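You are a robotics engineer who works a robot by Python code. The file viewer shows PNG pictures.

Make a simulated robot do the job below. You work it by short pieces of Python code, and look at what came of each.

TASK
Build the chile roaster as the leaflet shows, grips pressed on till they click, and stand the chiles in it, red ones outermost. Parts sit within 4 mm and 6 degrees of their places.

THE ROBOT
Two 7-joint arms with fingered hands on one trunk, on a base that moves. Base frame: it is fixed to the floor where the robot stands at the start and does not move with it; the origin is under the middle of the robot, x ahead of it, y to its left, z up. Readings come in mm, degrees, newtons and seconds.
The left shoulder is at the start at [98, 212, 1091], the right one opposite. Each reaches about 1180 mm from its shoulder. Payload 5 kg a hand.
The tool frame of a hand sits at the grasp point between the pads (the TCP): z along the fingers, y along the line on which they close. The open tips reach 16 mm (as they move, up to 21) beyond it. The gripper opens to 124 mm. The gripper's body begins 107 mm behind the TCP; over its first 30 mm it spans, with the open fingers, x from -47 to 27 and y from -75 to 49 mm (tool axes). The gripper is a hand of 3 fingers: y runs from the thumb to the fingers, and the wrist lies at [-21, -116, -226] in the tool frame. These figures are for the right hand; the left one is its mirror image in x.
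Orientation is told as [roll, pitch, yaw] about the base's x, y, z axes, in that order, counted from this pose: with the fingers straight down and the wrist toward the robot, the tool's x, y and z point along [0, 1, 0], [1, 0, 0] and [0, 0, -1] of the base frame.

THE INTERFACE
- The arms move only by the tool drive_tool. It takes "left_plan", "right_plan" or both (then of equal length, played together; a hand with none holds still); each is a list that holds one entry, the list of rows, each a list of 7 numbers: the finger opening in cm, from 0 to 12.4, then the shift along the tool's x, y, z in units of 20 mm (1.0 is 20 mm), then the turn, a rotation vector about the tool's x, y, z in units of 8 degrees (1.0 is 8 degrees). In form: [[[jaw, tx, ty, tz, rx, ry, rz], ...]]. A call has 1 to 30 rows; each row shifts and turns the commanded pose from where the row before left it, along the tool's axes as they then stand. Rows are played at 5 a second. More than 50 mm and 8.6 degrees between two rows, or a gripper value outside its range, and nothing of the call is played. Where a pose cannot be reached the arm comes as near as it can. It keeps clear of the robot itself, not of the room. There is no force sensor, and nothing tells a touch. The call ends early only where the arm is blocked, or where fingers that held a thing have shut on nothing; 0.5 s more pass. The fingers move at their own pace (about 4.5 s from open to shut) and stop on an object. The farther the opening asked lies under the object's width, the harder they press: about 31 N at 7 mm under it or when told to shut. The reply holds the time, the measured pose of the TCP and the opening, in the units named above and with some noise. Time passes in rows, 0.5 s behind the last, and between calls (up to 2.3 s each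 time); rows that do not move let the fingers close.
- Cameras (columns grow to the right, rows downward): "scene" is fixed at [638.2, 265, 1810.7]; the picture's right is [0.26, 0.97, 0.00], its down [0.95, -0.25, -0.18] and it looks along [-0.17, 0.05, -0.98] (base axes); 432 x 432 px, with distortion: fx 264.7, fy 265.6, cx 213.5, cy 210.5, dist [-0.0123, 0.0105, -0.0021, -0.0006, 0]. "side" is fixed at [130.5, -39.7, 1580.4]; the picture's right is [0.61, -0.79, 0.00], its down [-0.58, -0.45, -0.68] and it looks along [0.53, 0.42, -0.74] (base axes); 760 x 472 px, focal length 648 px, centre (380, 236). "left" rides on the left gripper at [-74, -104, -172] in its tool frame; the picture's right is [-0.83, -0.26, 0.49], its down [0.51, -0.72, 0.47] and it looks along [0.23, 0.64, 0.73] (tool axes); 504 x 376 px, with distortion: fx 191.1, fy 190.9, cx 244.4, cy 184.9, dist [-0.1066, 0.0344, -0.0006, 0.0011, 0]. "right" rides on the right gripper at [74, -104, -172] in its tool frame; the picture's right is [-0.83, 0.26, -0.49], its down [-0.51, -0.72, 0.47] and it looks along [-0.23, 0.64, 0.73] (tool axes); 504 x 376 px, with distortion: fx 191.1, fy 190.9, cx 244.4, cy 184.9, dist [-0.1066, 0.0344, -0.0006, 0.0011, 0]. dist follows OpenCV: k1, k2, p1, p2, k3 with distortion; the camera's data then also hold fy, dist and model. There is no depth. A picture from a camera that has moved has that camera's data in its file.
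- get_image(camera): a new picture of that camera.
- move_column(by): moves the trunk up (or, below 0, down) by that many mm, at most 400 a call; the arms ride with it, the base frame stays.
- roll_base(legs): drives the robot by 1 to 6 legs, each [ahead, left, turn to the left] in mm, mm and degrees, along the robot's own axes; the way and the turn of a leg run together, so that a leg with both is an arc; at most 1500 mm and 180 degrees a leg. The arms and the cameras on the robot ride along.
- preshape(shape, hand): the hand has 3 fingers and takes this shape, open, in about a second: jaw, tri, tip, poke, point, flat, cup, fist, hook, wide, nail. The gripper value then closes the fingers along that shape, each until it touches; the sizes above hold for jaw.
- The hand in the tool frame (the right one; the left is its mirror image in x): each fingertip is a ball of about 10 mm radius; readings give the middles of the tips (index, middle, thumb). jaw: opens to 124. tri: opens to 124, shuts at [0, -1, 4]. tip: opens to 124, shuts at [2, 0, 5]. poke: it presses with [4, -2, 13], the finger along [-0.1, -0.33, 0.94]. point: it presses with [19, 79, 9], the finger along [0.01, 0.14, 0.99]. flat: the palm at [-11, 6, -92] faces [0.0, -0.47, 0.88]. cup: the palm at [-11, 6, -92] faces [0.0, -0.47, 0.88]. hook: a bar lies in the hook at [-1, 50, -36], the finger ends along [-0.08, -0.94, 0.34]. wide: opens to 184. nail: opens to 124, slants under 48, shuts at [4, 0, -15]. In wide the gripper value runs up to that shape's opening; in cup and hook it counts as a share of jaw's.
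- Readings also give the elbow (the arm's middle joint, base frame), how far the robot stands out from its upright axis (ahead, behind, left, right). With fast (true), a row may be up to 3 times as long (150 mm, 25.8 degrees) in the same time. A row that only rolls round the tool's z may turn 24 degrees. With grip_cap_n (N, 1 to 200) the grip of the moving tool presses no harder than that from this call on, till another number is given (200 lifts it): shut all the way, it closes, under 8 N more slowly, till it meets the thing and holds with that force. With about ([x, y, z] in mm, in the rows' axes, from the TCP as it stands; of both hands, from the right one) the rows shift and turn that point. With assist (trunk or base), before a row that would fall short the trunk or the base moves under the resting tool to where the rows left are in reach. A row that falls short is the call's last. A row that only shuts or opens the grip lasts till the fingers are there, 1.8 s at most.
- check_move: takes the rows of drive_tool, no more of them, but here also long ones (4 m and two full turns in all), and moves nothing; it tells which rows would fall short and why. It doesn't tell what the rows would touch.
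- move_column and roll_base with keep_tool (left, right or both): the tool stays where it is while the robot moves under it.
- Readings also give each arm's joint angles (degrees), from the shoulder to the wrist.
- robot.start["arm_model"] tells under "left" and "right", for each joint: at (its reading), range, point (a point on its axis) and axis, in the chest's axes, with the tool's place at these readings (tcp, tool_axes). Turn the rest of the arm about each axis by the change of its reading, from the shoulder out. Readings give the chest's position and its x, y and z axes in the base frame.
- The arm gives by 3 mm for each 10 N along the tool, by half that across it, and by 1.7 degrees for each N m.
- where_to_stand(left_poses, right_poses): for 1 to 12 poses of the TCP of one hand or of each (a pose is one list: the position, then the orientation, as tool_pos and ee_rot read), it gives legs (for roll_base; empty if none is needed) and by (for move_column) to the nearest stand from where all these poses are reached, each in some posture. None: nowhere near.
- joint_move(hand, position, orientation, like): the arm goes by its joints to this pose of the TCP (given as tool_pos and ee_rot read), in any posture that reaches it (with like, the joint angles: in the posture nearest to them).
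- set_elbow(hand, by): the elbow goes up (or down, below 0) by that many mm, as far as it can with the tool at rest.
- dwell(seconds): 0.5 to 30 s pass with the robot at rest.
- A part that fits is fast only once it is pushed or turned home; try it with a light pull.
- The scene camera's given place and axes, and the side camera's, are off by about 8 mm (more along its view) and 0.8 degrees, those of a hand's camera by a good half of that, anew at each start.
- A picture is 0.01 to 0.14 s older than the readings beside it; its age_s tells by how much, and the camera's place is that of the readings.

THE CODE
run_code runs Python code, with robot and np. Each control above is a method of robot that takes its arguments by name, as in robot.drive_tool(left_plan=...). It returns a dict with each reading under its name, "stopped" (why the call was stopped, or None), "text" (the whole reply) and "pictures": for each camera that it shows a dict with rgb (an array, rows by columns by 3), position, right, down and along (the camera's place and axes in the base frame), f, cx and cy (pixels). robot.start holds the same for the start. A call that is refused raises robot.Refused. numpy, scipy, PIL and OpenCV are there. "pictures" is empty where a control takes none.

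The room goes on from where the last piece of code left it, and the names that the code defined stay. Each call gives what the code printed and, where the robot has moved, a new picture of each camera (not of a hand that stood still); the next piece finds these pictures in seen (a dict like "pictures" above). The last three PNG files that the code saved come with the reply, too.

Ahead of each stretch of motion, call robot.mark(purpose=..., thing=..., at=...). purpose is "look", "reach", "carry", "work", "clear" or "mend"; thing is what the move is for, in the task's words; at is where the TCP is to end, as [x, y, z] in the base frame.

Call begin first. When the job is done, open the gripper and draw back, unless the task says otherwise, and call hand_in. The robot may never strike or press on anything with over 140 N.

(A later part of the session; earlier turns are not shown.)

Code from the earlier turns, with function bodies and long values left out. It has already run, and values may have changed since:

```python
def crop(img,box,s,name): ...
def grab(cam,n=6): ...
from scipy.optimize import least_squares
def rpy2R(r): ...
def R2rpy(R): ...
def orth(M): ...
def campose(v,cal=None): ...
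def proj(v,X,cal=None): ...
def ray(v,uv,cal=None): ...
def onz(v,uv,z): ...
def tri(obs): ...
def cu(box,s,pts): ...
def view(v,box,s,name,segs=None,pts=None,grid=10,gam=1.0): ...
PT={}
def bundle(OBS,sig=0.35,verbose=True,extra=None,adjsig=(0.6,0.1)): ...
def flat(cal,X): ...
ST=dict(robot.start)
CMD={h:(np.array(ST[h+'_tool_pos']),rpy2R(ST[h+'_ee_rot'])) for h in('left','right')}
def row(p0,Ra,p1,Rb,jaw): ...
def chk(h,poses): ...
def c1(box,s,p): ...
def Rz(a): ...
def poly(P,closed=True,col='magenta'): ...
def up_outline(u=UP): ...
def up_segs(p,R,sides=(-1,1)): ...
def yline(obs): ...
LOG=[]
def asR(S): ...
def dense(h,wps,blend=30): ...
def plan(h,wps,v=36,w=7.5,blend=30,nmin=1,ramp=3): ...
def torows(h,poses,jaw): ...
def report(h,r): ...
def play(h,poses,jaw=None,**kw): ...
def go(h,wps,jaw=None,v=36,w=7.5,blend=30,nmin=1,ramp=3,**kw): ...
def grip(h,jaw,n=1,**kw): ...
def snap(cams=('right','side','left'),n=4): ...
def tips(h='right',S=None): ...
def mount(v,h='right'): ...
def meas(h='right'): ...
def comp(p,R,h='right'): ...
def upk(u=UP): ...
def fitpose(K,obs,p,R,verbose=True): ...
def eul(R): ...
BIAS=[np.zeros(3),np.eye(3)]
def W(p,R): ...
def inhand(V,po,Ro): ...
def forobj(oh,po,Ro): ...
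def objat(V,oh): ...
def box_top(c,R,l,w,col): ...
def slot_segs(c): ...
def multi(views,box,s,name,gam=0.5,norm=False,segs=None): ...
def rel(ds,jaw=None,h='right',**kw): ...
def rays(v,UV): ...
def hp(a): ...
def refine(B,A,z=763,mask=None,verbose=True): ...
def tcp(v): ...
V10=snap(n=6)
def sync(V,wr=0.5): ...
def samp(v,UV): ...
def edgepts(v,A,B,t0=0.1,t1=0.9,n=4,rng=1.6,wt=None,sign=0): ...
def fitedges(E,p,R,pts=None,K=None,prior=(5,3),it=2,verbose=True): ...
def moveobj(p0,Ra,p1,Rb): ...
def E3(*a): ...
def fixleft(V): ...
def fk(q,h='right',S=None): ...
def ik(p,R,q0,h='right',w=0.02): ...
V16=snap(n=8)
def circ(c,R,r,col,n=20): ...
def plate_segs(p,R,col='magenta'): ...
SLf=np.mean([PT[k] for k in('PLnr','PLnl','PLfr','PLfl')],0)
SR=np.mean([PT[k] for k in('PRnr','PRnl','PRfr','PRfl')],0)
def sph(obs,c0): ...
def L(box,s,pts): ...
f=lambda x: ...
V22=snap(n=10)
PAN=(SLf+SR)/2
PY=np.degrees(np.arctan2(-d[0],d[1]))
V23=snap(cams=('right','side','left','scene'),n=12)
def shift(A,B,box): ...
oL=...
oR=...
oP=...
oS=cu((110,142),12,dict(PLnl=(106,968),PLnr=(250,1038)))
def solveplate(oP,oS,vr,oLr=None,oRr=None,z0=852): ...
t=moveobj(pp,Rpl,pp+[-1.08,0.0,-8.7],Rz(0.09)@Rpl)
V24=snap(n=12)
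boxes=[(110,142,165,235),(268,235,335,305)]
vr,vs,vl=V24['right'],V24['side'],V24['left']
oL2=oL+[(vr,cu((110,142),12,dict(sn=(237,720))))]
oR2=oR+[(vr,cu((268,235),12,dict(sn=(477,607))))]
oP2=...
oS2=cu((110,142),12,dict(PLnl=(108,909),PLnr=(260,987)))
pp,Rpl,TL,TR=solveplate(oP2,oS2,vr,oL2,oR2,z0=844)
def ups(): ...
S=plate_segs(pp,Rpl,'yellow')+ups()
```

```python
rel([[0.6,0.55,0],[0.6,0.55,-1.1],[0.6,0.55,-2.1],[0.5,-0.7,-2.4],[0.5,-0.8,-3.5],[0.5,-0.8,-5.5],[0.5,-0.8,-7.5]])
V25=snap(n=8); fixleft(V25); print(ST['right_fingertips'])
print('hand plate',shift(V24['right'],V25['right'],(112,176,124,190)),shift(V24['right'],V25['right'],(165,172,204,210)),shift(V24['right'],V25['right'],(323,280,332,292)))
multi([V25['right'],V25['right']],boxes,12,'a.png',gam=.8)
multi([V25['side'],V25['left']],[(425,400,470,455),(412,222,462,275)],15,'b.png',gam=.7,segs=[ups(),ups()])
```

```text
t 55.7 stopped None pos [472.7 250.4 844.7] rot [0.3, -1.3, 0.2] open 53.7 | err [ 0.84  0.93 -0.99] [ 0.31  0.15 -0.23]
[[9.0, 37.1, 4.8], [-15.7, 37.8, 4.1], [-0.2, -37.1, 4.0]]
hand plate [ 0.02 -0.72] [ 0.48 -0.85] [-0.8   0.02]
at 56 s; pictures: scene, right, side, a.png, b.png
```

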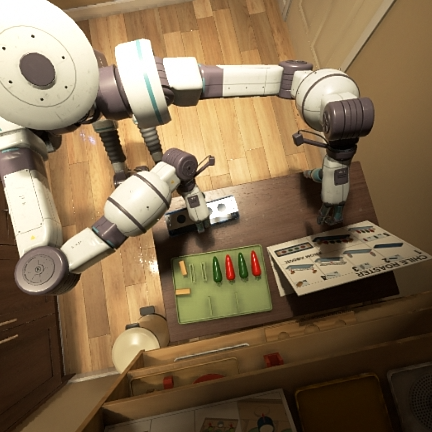

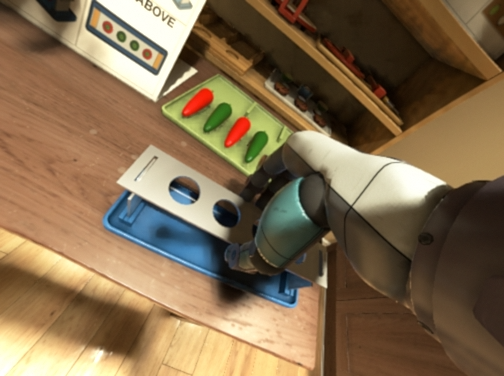

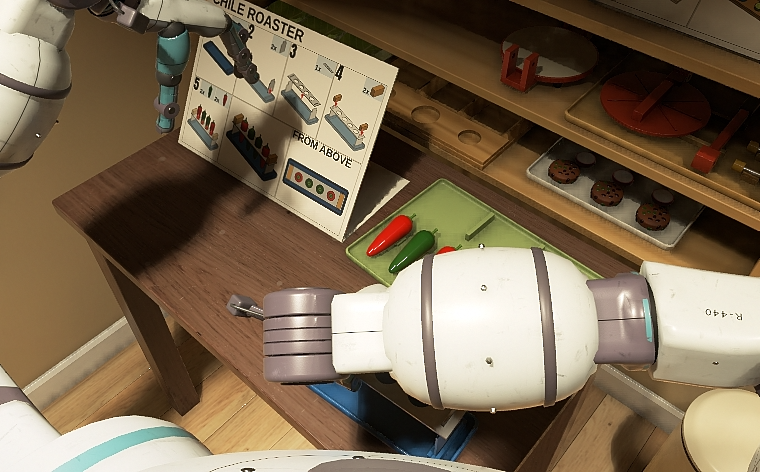

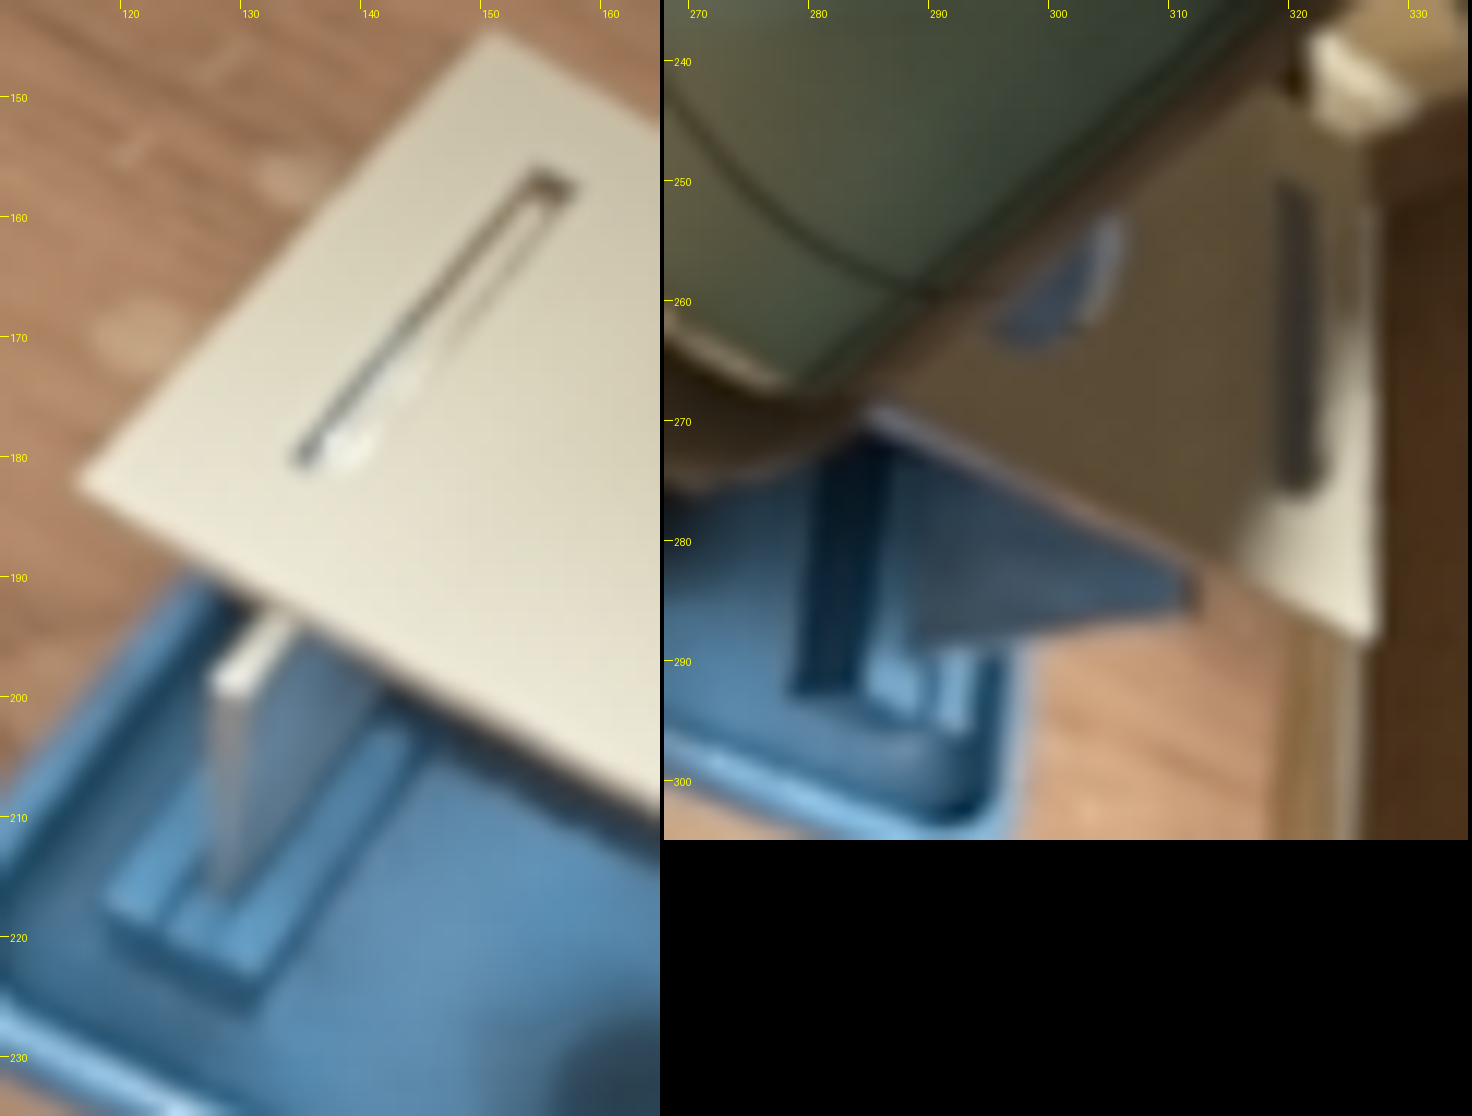

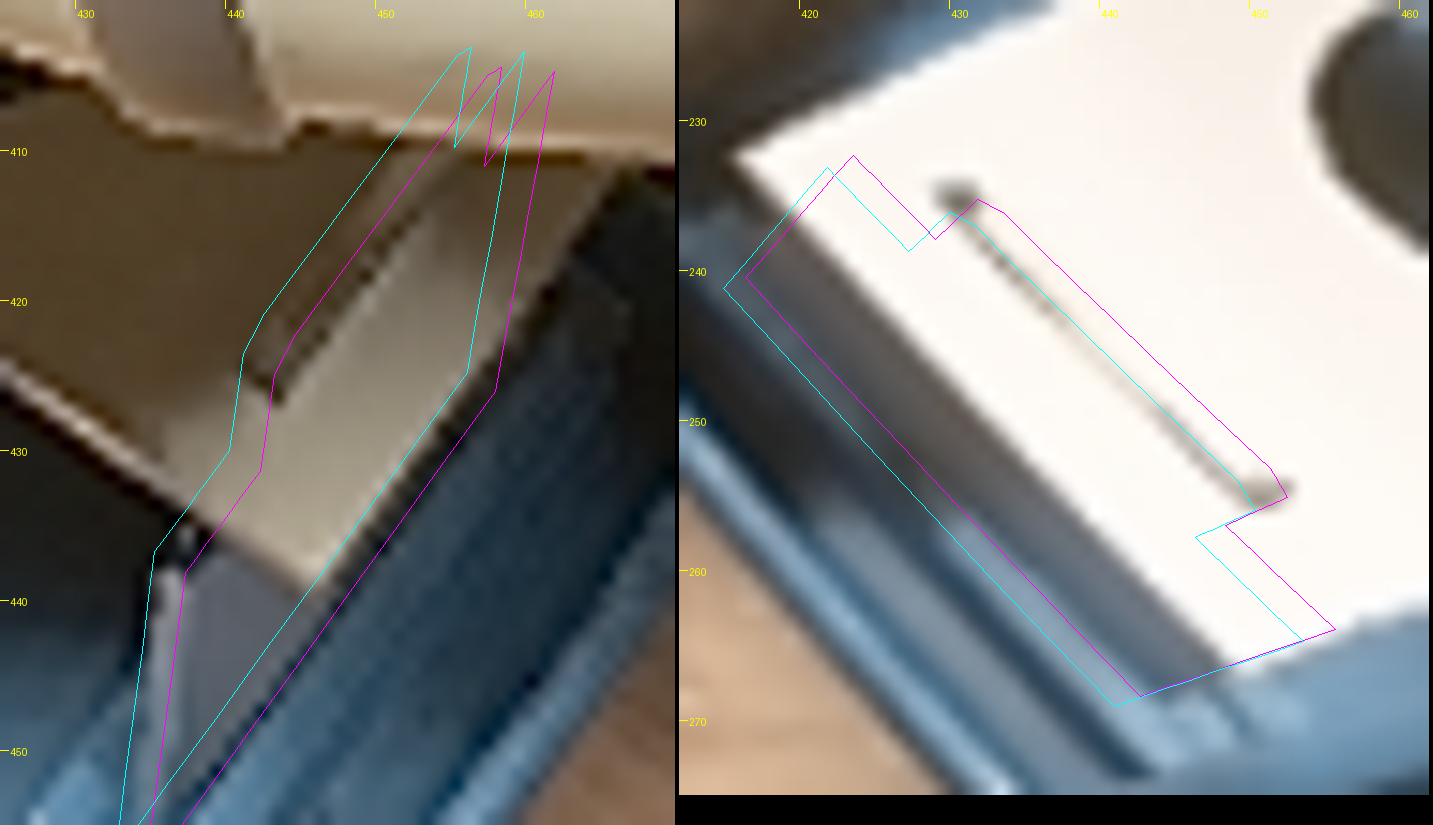

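```python
rel([[0,-0.2,-2],[-0.1,-0.3,-5],[-0.2,-0.4,-8.5],[-0.2,-0.4,-11.5],[-0.2,-0.4,-13.5],[-0.2,-0.4,-14.5]])
V26=snap(n=8); fixleft(V26); print(ST['right_fingertips'])
print('hand plate',shift(V24['right'],V26['right'],(112,176,124,190)),shift(V24['right'],V26['right'],(165,172,204,210)),shift(V24['right'],V26['right'],(323,280,332,292)))
def plate_segs(p,R,col='magenta'):
    S=box_top(p,R,58.5,270.3,col)
    for y in(-122.05,122.05): S+=box_top(p+R@[0,y,0],R,36.6,4.5,col)
    for y in(-78,-26,26,78): S+=circ(p+R@[0,y,0],R,17,col)
    return S
S=plate_segs(np.r_[(TL+TR)[:2]/2,822],Rz(PY),'yellow')+ups()
view(V26['right'],(100,135,345,310),6,'a.png',S,gam=.6)
multi([V26['side'],V26['left']],[(415,400,470,465),(402,212,482,285)],11,'b.png',gam=.7,segs=[S,S])
```

```text
t 57.3 stopped None pos [473.8 249.8 829.6] rot [0.3, -1.3, 0.1] open 54.5 | err [ 2.14  0.73 -1.59] [ 0.31  0.15 -0.33]
[[8.0, 36.1, 5.9], [-14.9, 38.5, 4.0], [0.0, -36.0, 3.4]]
hand plate [0.15 0.24] [ 0.43 -0.49] [ 1.42 -0.33]
at 57 s; pictures: scene, right, side, a.png, b.png
```

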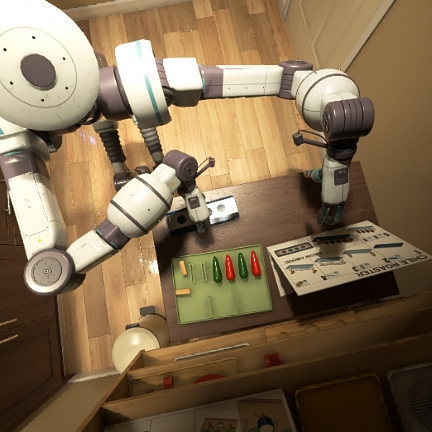

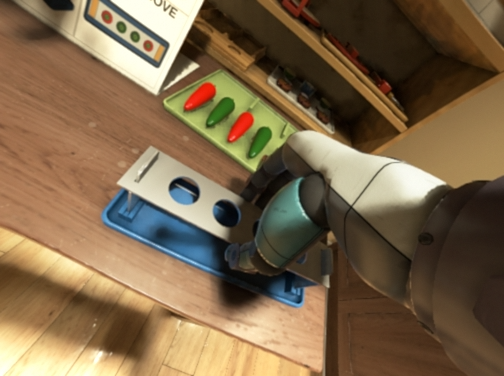

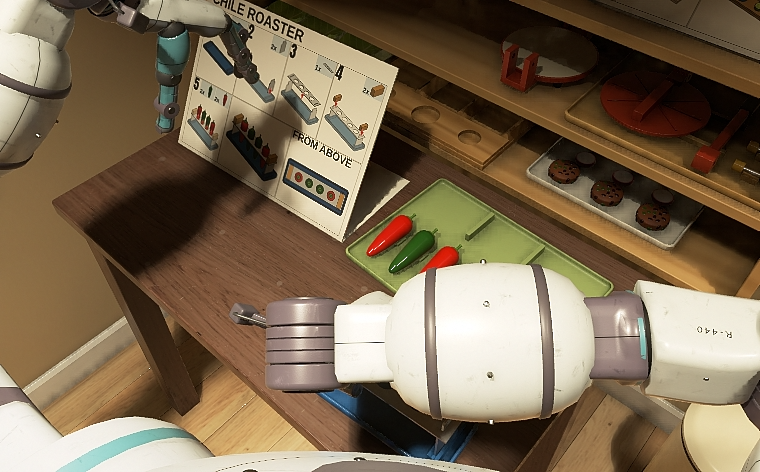

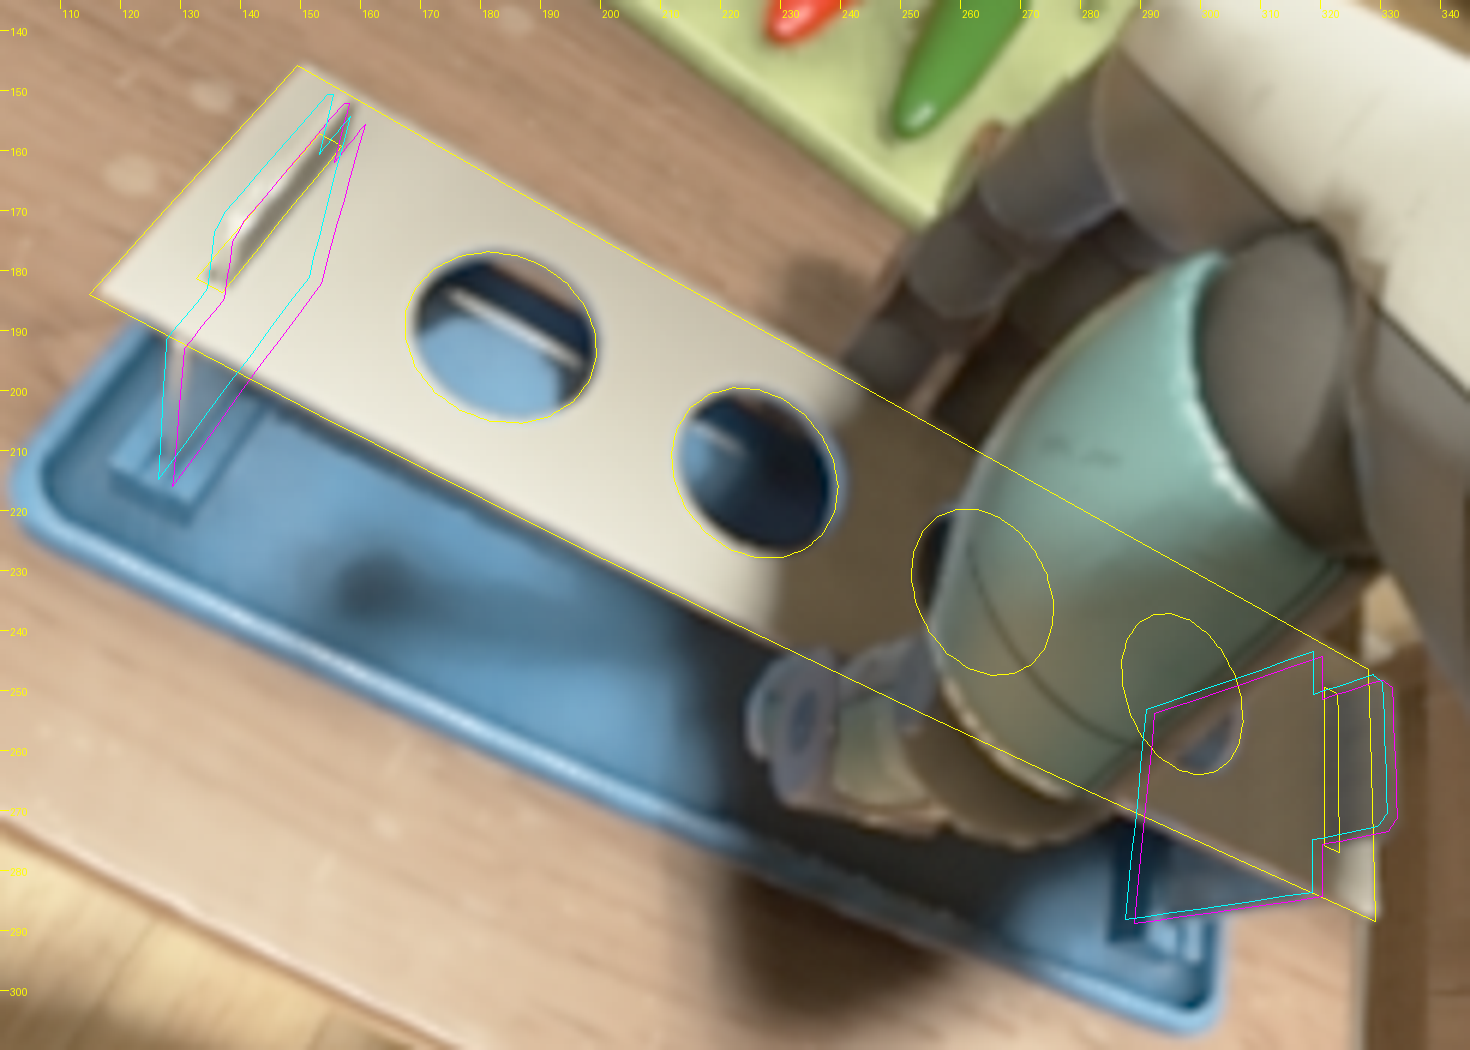

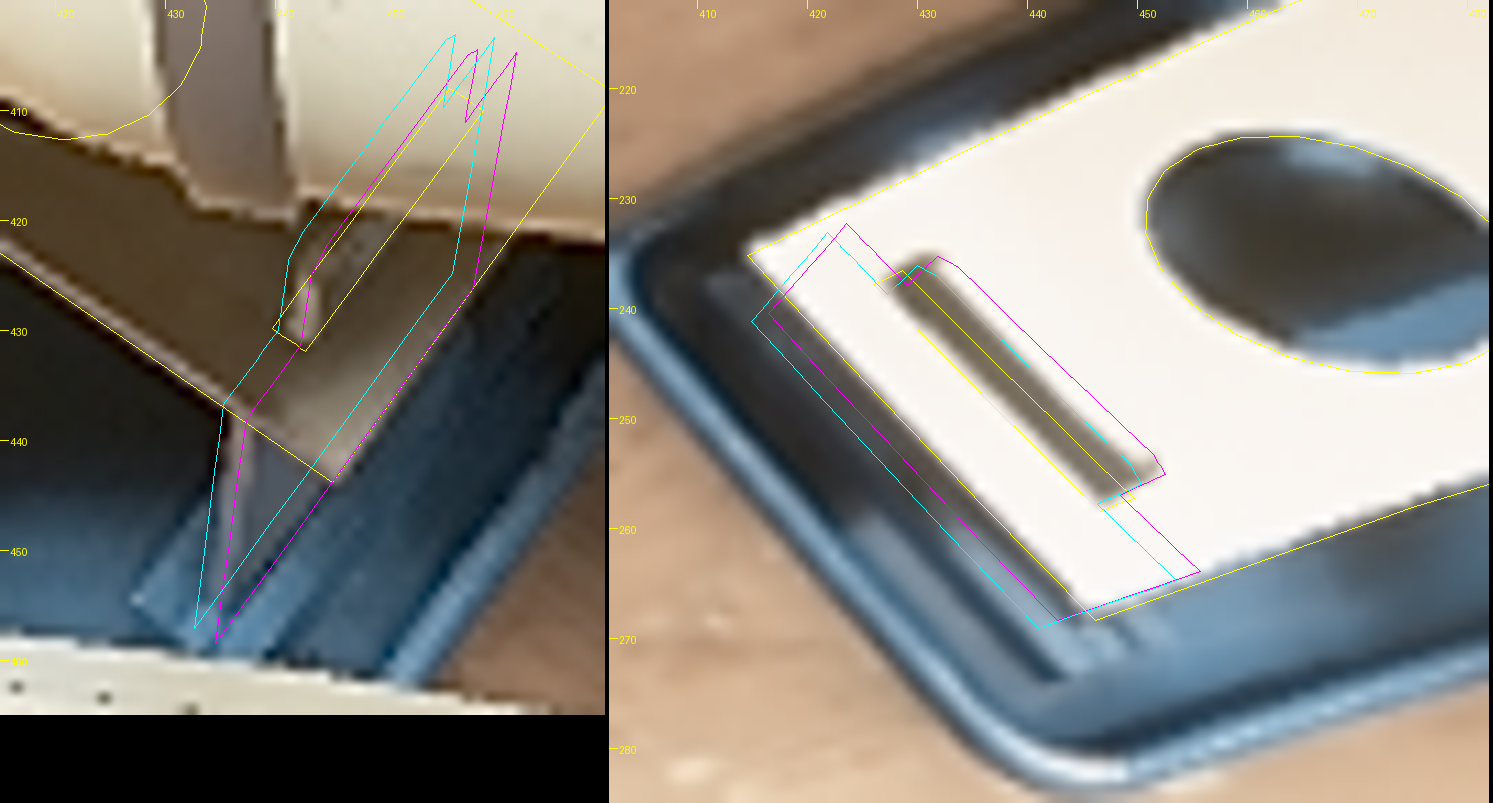

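```python
def gpose(n):
    P=np.array([PT[n+k] for k in('nl','nr','fr','fl')]); c=P.mean(0)
    a=(P[2]+P[3]-P[0]-P[1])/2; b=(P[0]+P[3]-P[1]-P[2])/2
    print(n,c,np.linalg.norm(a),np.linalg.norm(b),np.degrees(np.arctan2(a[1],a[0])),np.degrees(np.arctan2(b[1],b[0])))
    L_=a if np.linalg.norm(a)>np.linalg.norm(b) else -b
    return c,np.degrees(np.arctan2(L_[1],L_[0]))
G1,Y1=gpose('G1'); G2,Y2=gpose('G2')
robot.mark(purpose='clear',thing='plate',at=(CMD['right'][0]+[0,0,45]).tolist())
grip('right',[54,60,70,70],4)
def gripgrasp(G,Y,depth=7):
    R=Rz(Y)@E3(2.5,0,0)@rpy2R([0,0,90]); return G-[0,0,depth]-R@[-3,0,10.8],R
g,Rg2=gripgrasp(G2,Y2); print(g,R2rpy(Rg2))
robot.mark(purpose='reach',thing='first wooden grip',at=g.tolist())
c=CMD['right']; BIAS[0]=np.array([0.5,0.5,0]); BIAS[1]=np.eye(3)
go('right',[(c[0]+[0,0,62],None),W(g+[-25,10,85],Rg2),W(g+[0,0,32],Rg2)],jaw=[70,70,70,30],blend=[26,26],v=34)
V27=snap(n=8); fixleft(V27); sync(V27); print(ST['right_fingertips'])
def grip_segs(p,R,col='magenta',L=54,Wd=17,H=22.3):
    S=box_top(p,R,L,Wd,col)+box_top(p+R@[0,0,-H],R,L,Wd,col)
    return S+[(p+R@[a*L/2,b*Wd/2,0],p+R@[a*L/2,b*Wd/2,-H],col) for a in(-1,1) for b in(-1,1)]
S=plate_segs(np.r_[(TL+TR)[:2]/2,822],Rz(PY),'yellow')+ups()+grip_segs(G2,Rz(Y2))+grip_segs(G1,Rz(Y1))
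view(V27['right'],(110,170,290,340),6.5,'a.png',S,gam=.7,pts=tips()-[0,0,6.7])
bx=[(425,395,470,465),(280,295,325,365),(405,220,465,280)]
multi([V27['side'],V27['side'],V27['left']],bx,10,'b.png',segs=[S,S,S],gam=.8)
multi([V27['side'],V27['side'],V27['left']],bx,10,'c.png',gam=.8)
```

```text
G1 [652.05 128.72 781.7 ] 53.048696687667466 16.798495794547023 1.5590925961553013 91.85716515871854
G2 [736.69 107.2  781.78] 16.959988463840226 52.81522433052832 -10.315947410115909 79.72121838398833
t 58.9 stopped None pos [472.4 249.8 830.6] rot [0.3, -1.3, 0.1] open 67.5 | err [ 0.74  0.73 -0.59] [ 0.31  0.15 -0.33]
[736.76 110.24 785.57] [ -0.    -2.5  -10.28]
t 62.2 stopped None pos [738.6 110.1 815.2] rot [0.0, -2.6, -10.3] open 28.8 | err [ 2.34  0.36 -2.37] [-0.02 -0.1  -0.02]
bias [ 2.41  0.7  -2.36] [-0.02 -0.15 -0.03]
[[7.7, 23.8, 5.4], [-15.3, 24.1, 4.8], [-0.5, -26.3, 3.7]]
at 62 s; pictures: scene, right, side, a.png, b.png, c.png
```

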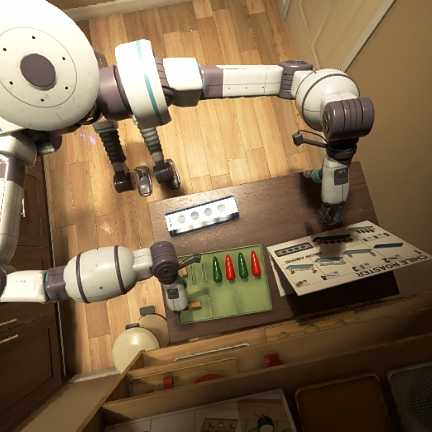

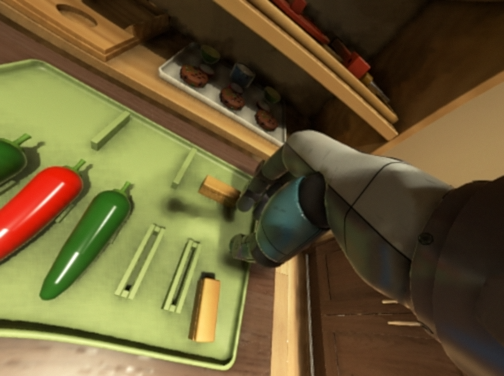

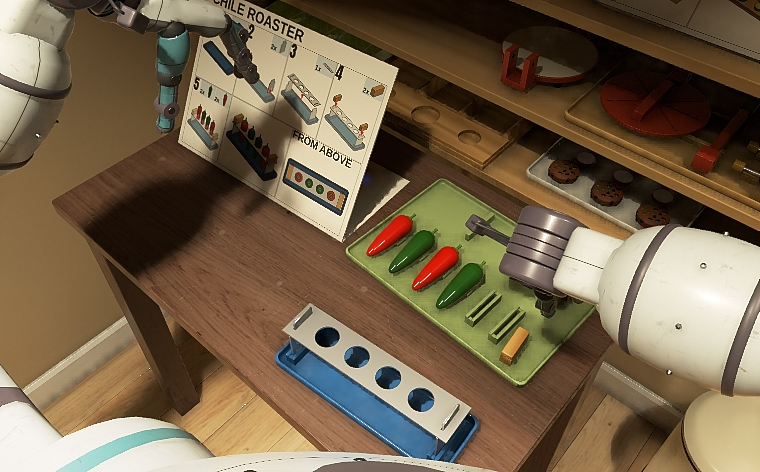

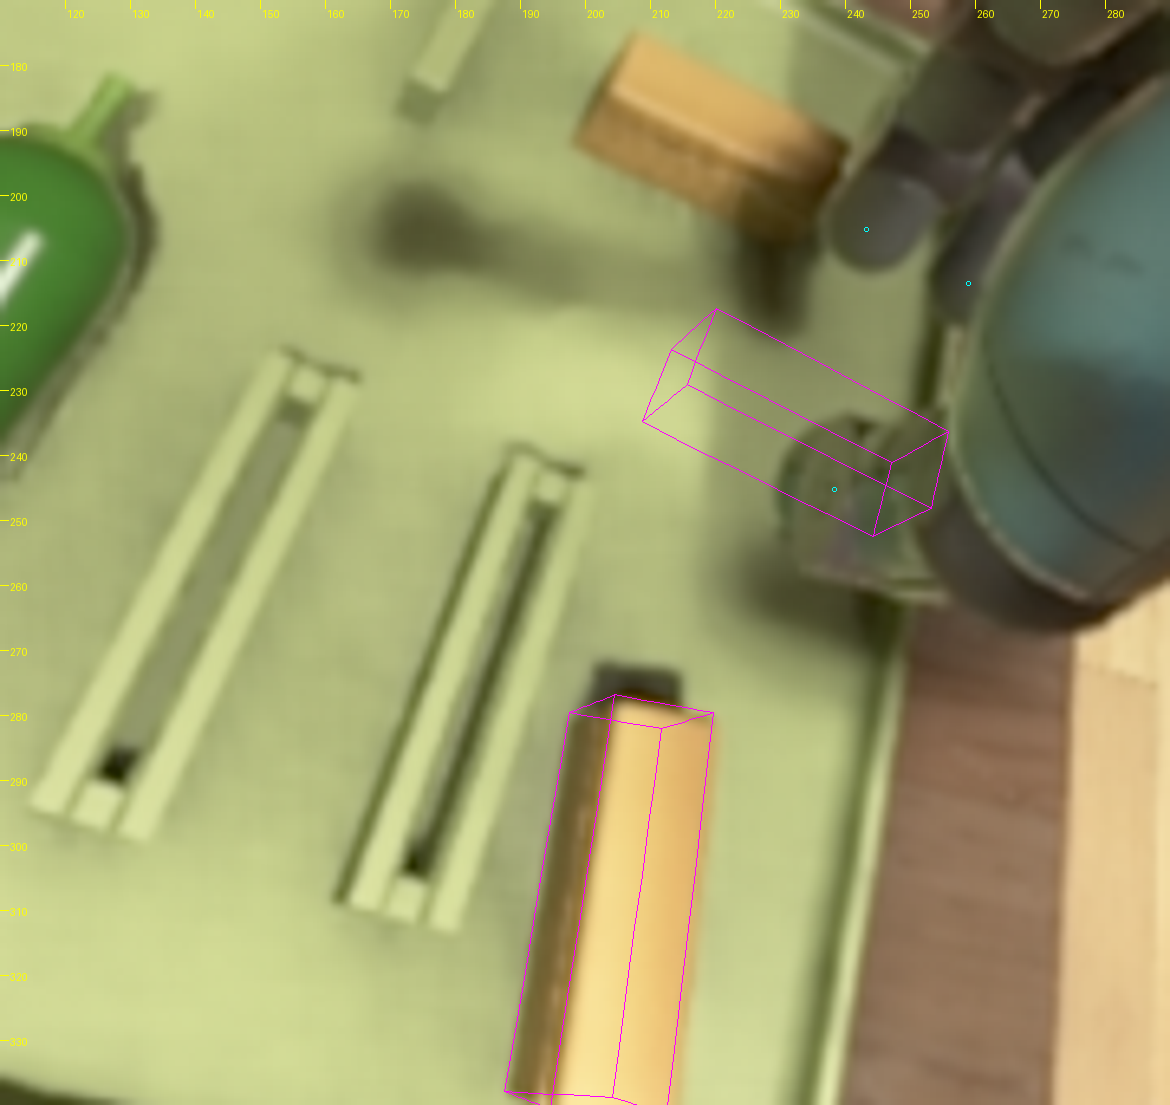

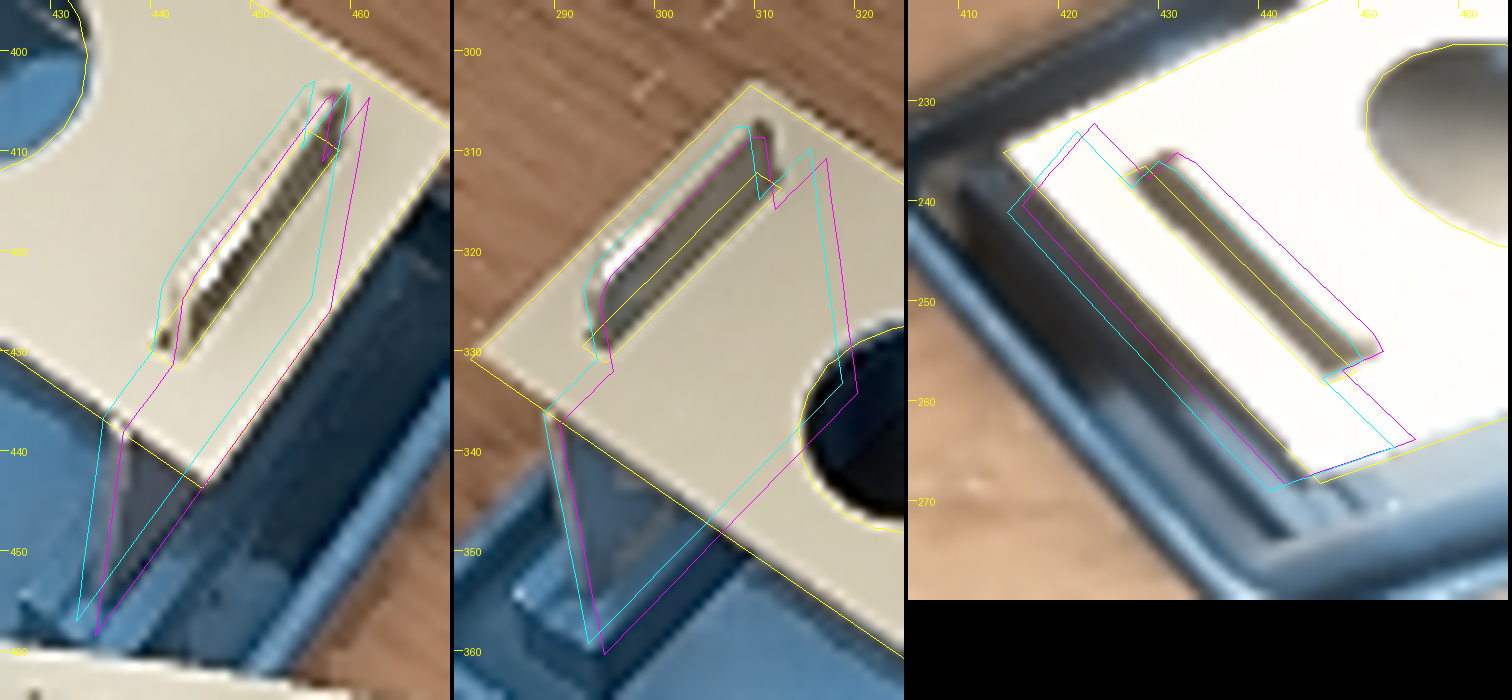

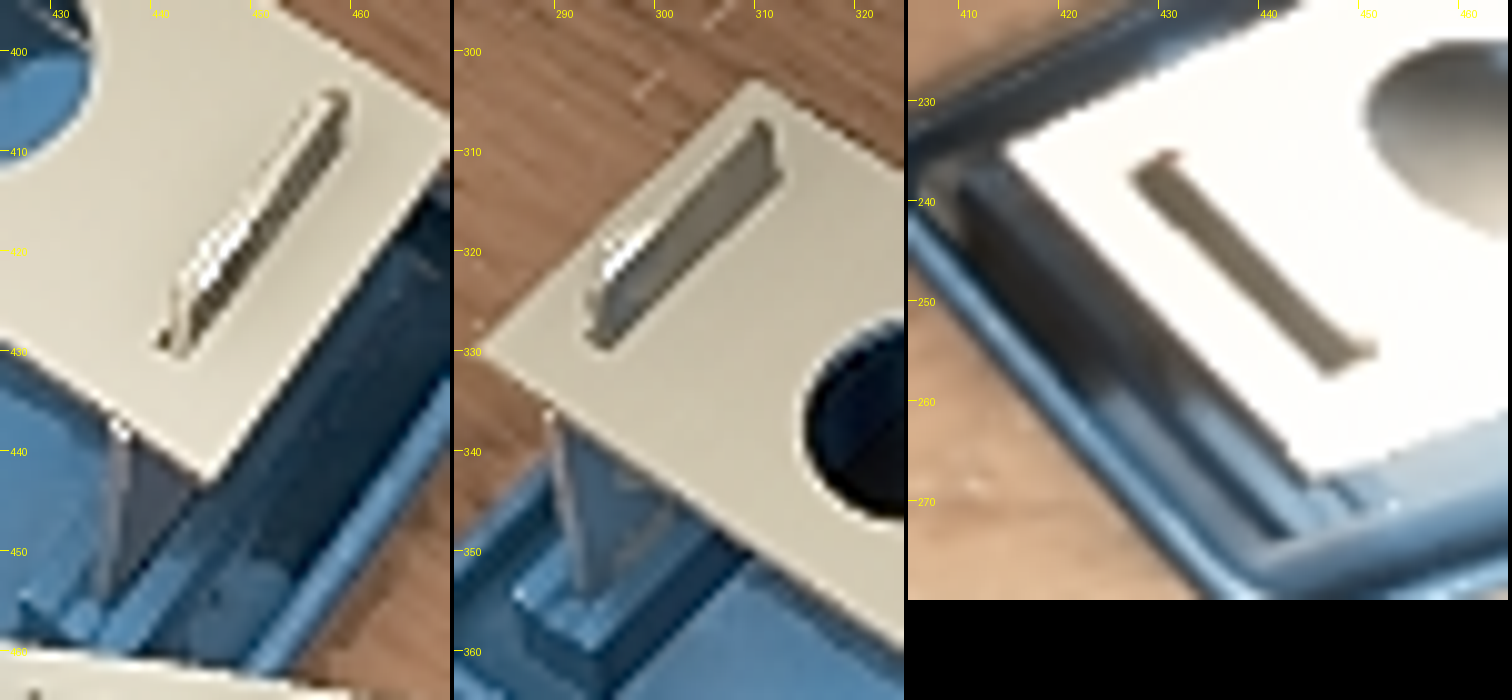

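```python
print(LOG[-1][2]['text'])
for p in [(637,33),(608,93),(850,146)]: print(onz(V27['right'],c1((110,170),6.5,p),781.8))
print(onz(V27['right'],c1((110,170),6.5,(572,145)),759.4))
sc2=grab('scene',2)
multi([V23['scene'],sc2],(160,235,280,335),6,'a.png',gam=.9)
multi([V26['left'],V27['left']],(360,40,504,170),5.5,'b.png',gam=.9)
multi([V22['side'],V27['side']],(480,230,630,390),5,'c.png',gam=.9)
```

```text
time_s: 62.2
left_tool_pos: [550.4, 585.4, 1066.1]
left_ee_rot: [0.0, 0.0, 0.1]
left_opening: 123.6
left_shape: jaw
left_fingertips: [[-9.4, 71.3, 3.9], [16.0, 71.4, 5.1], [0.6, -72.1, 1.8]]
left_joint angles: [36.3, 74.0, 41.6, 114.9, 79.9, -98.9, 14.0]
left_elbow: [126.7, 677.5, 983.0]
right_tool_pos: [738.6, 110.1, 815.2]
right_ee_rot: [0.0, -2.6, -10.3]
right_opening: 28.8
right_shape: jaw
right_fingertips: [[7.7, 23.8, 5.4], [-15.3, 24.1, 4.8], [-0.5, -26.3, 3.7]]
right_joint angles: [132.2, 16.9, -103.8, 106.4, 53.3, -85.4, 105.1]
right_elbow: [562.6, -316.0, 1133.8]
right joints allow a turn about the tool's z of: [80.0, -250.0]
trunk travel left (down, up): [-280.0, 284.0]
robot x, y, heading: [-2.4, -0.2, -0.2]
stands out: [809.0, 296.0, 758.0, 391.0]
chest position: [81.5, 0.2, 1103.4]
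chest axes: [[0.8098, -0.0001, -0.5868], [0.0, 1.0, 0.0], [0.5868, 0.0, 0.8098]]
[805.02 160.29 781.8 ]
[787.75 162.88 781.8 ]
[798.56 108.18 781.8 ]
[787.97 162.82 759.4 ]
at 62 s; pictures: a.png, b.png, c.png
```

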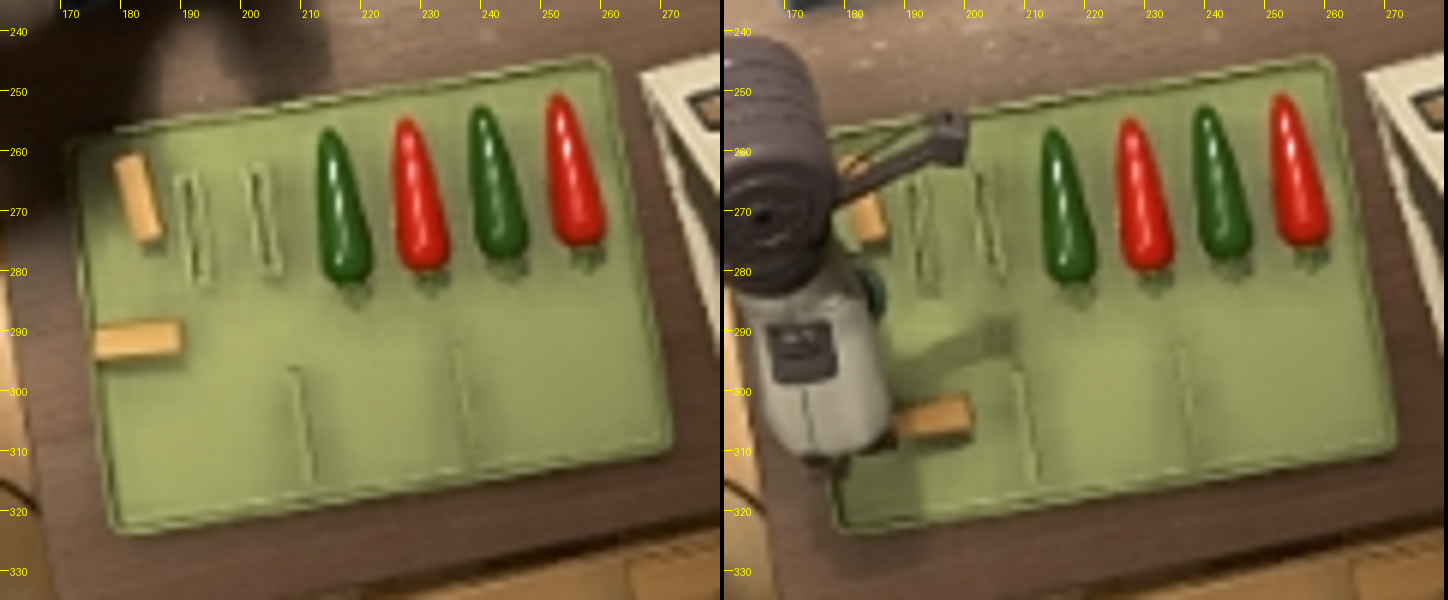

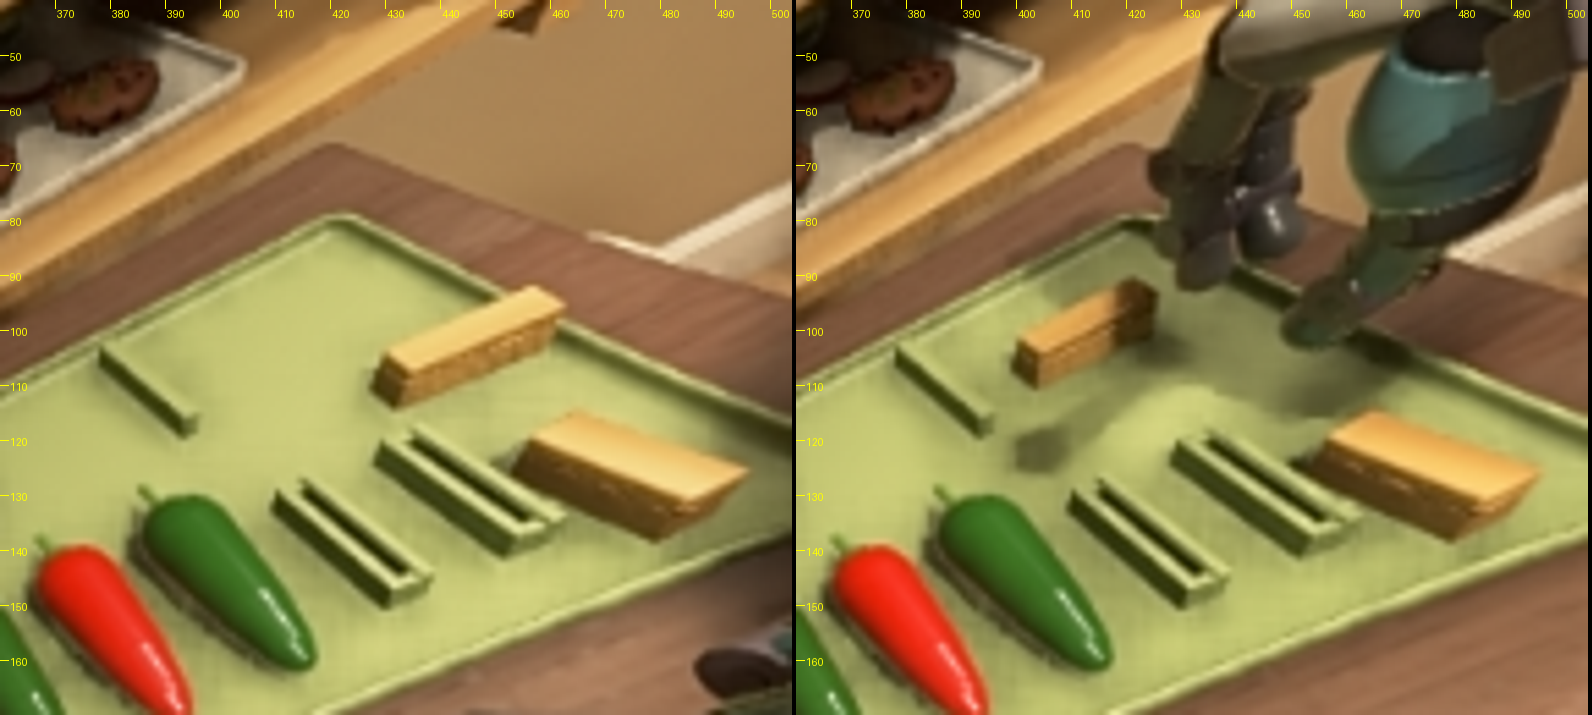

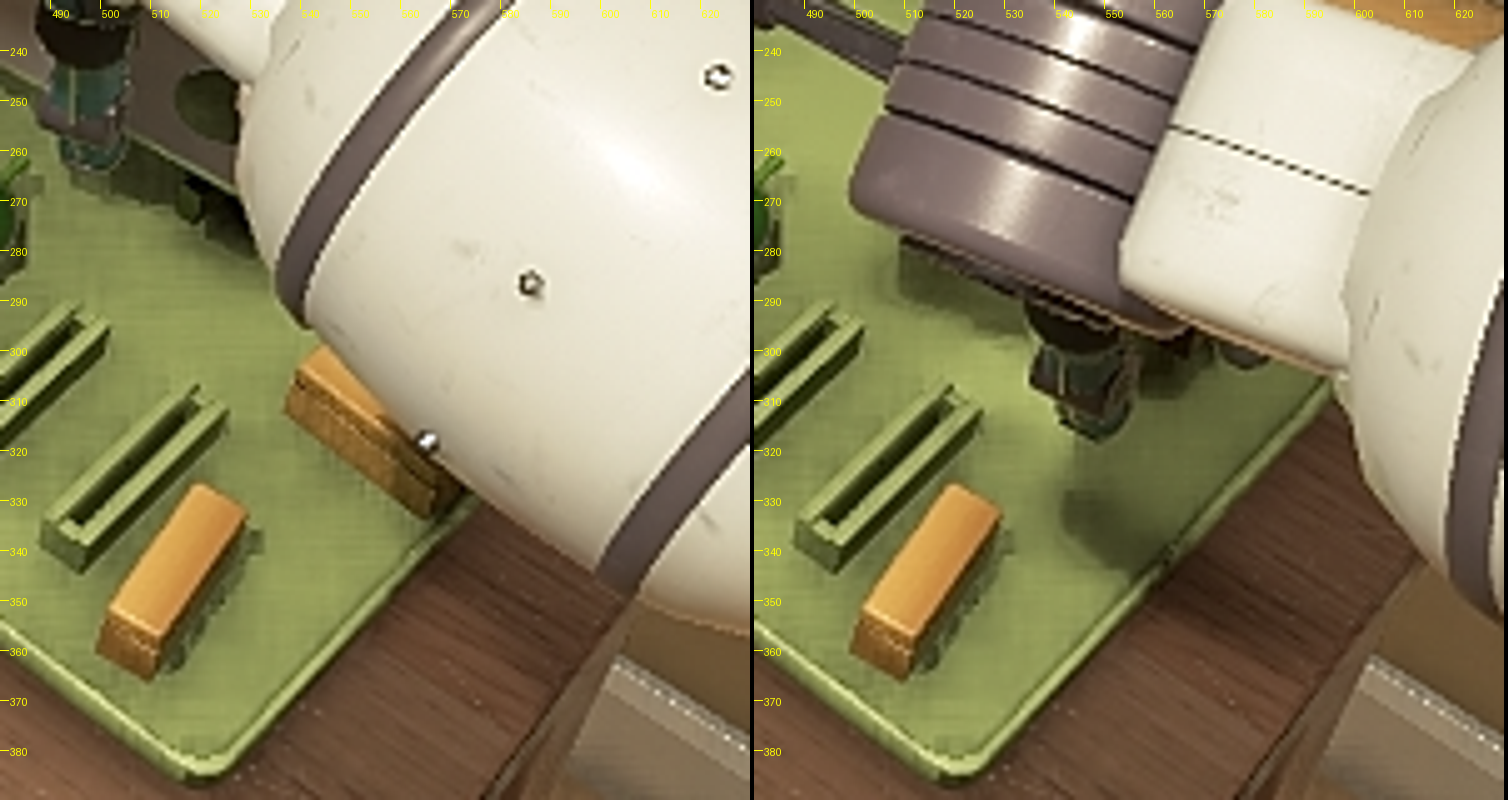

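```python
print(onz(V27['left'],np.array([403.6,104.0]),781.8),onz(V27['left'],c1((360,40),5.5,(338,279)),781.8),onz(V27['left'],c1((360,40),5.5,(364,296)),781.8))
G2=np.array([793.9,135.4,781.8]); Y2=82.7
g,Rg2=gripgrasp(G2,Y2)
robot.mark(purpose='reach',thing='first wooden grip',at=g.tolist())
go('right',[W(g+[-5,-2,31],Rg2),W(g+[0,0,23],Rg2)],v=22,blend=6,ramp=2)
V28=snap(n=8); fixleft(V28); sync(V28)
S=grip_segs(G2,Rz(Y2))+grip_segs(G1,Rz(Y1))
multi([V28['right'],V28['left']],[(190,185,280,275),(375,60,465,140)],9,'a.png',segs=[S,S],gam=.7)
```

```text
[790.77 164.6  781.8 ] [798.15 110.25 781.8 ] [781.58 112.58 781.8 ]
t 66.3 stopped None pos [772.7 122.7 819.5] rot [-0.6, -2.8, -129.1] open 28.8 | err [-18.88  -8.96   8.55] [ 0.52  0.38 58.14]
bias [-18.72  -9.71   8.3 ] [ 0.67  0.11 58.16]
at 66 s; pictures: scene, right, side, a.png
```

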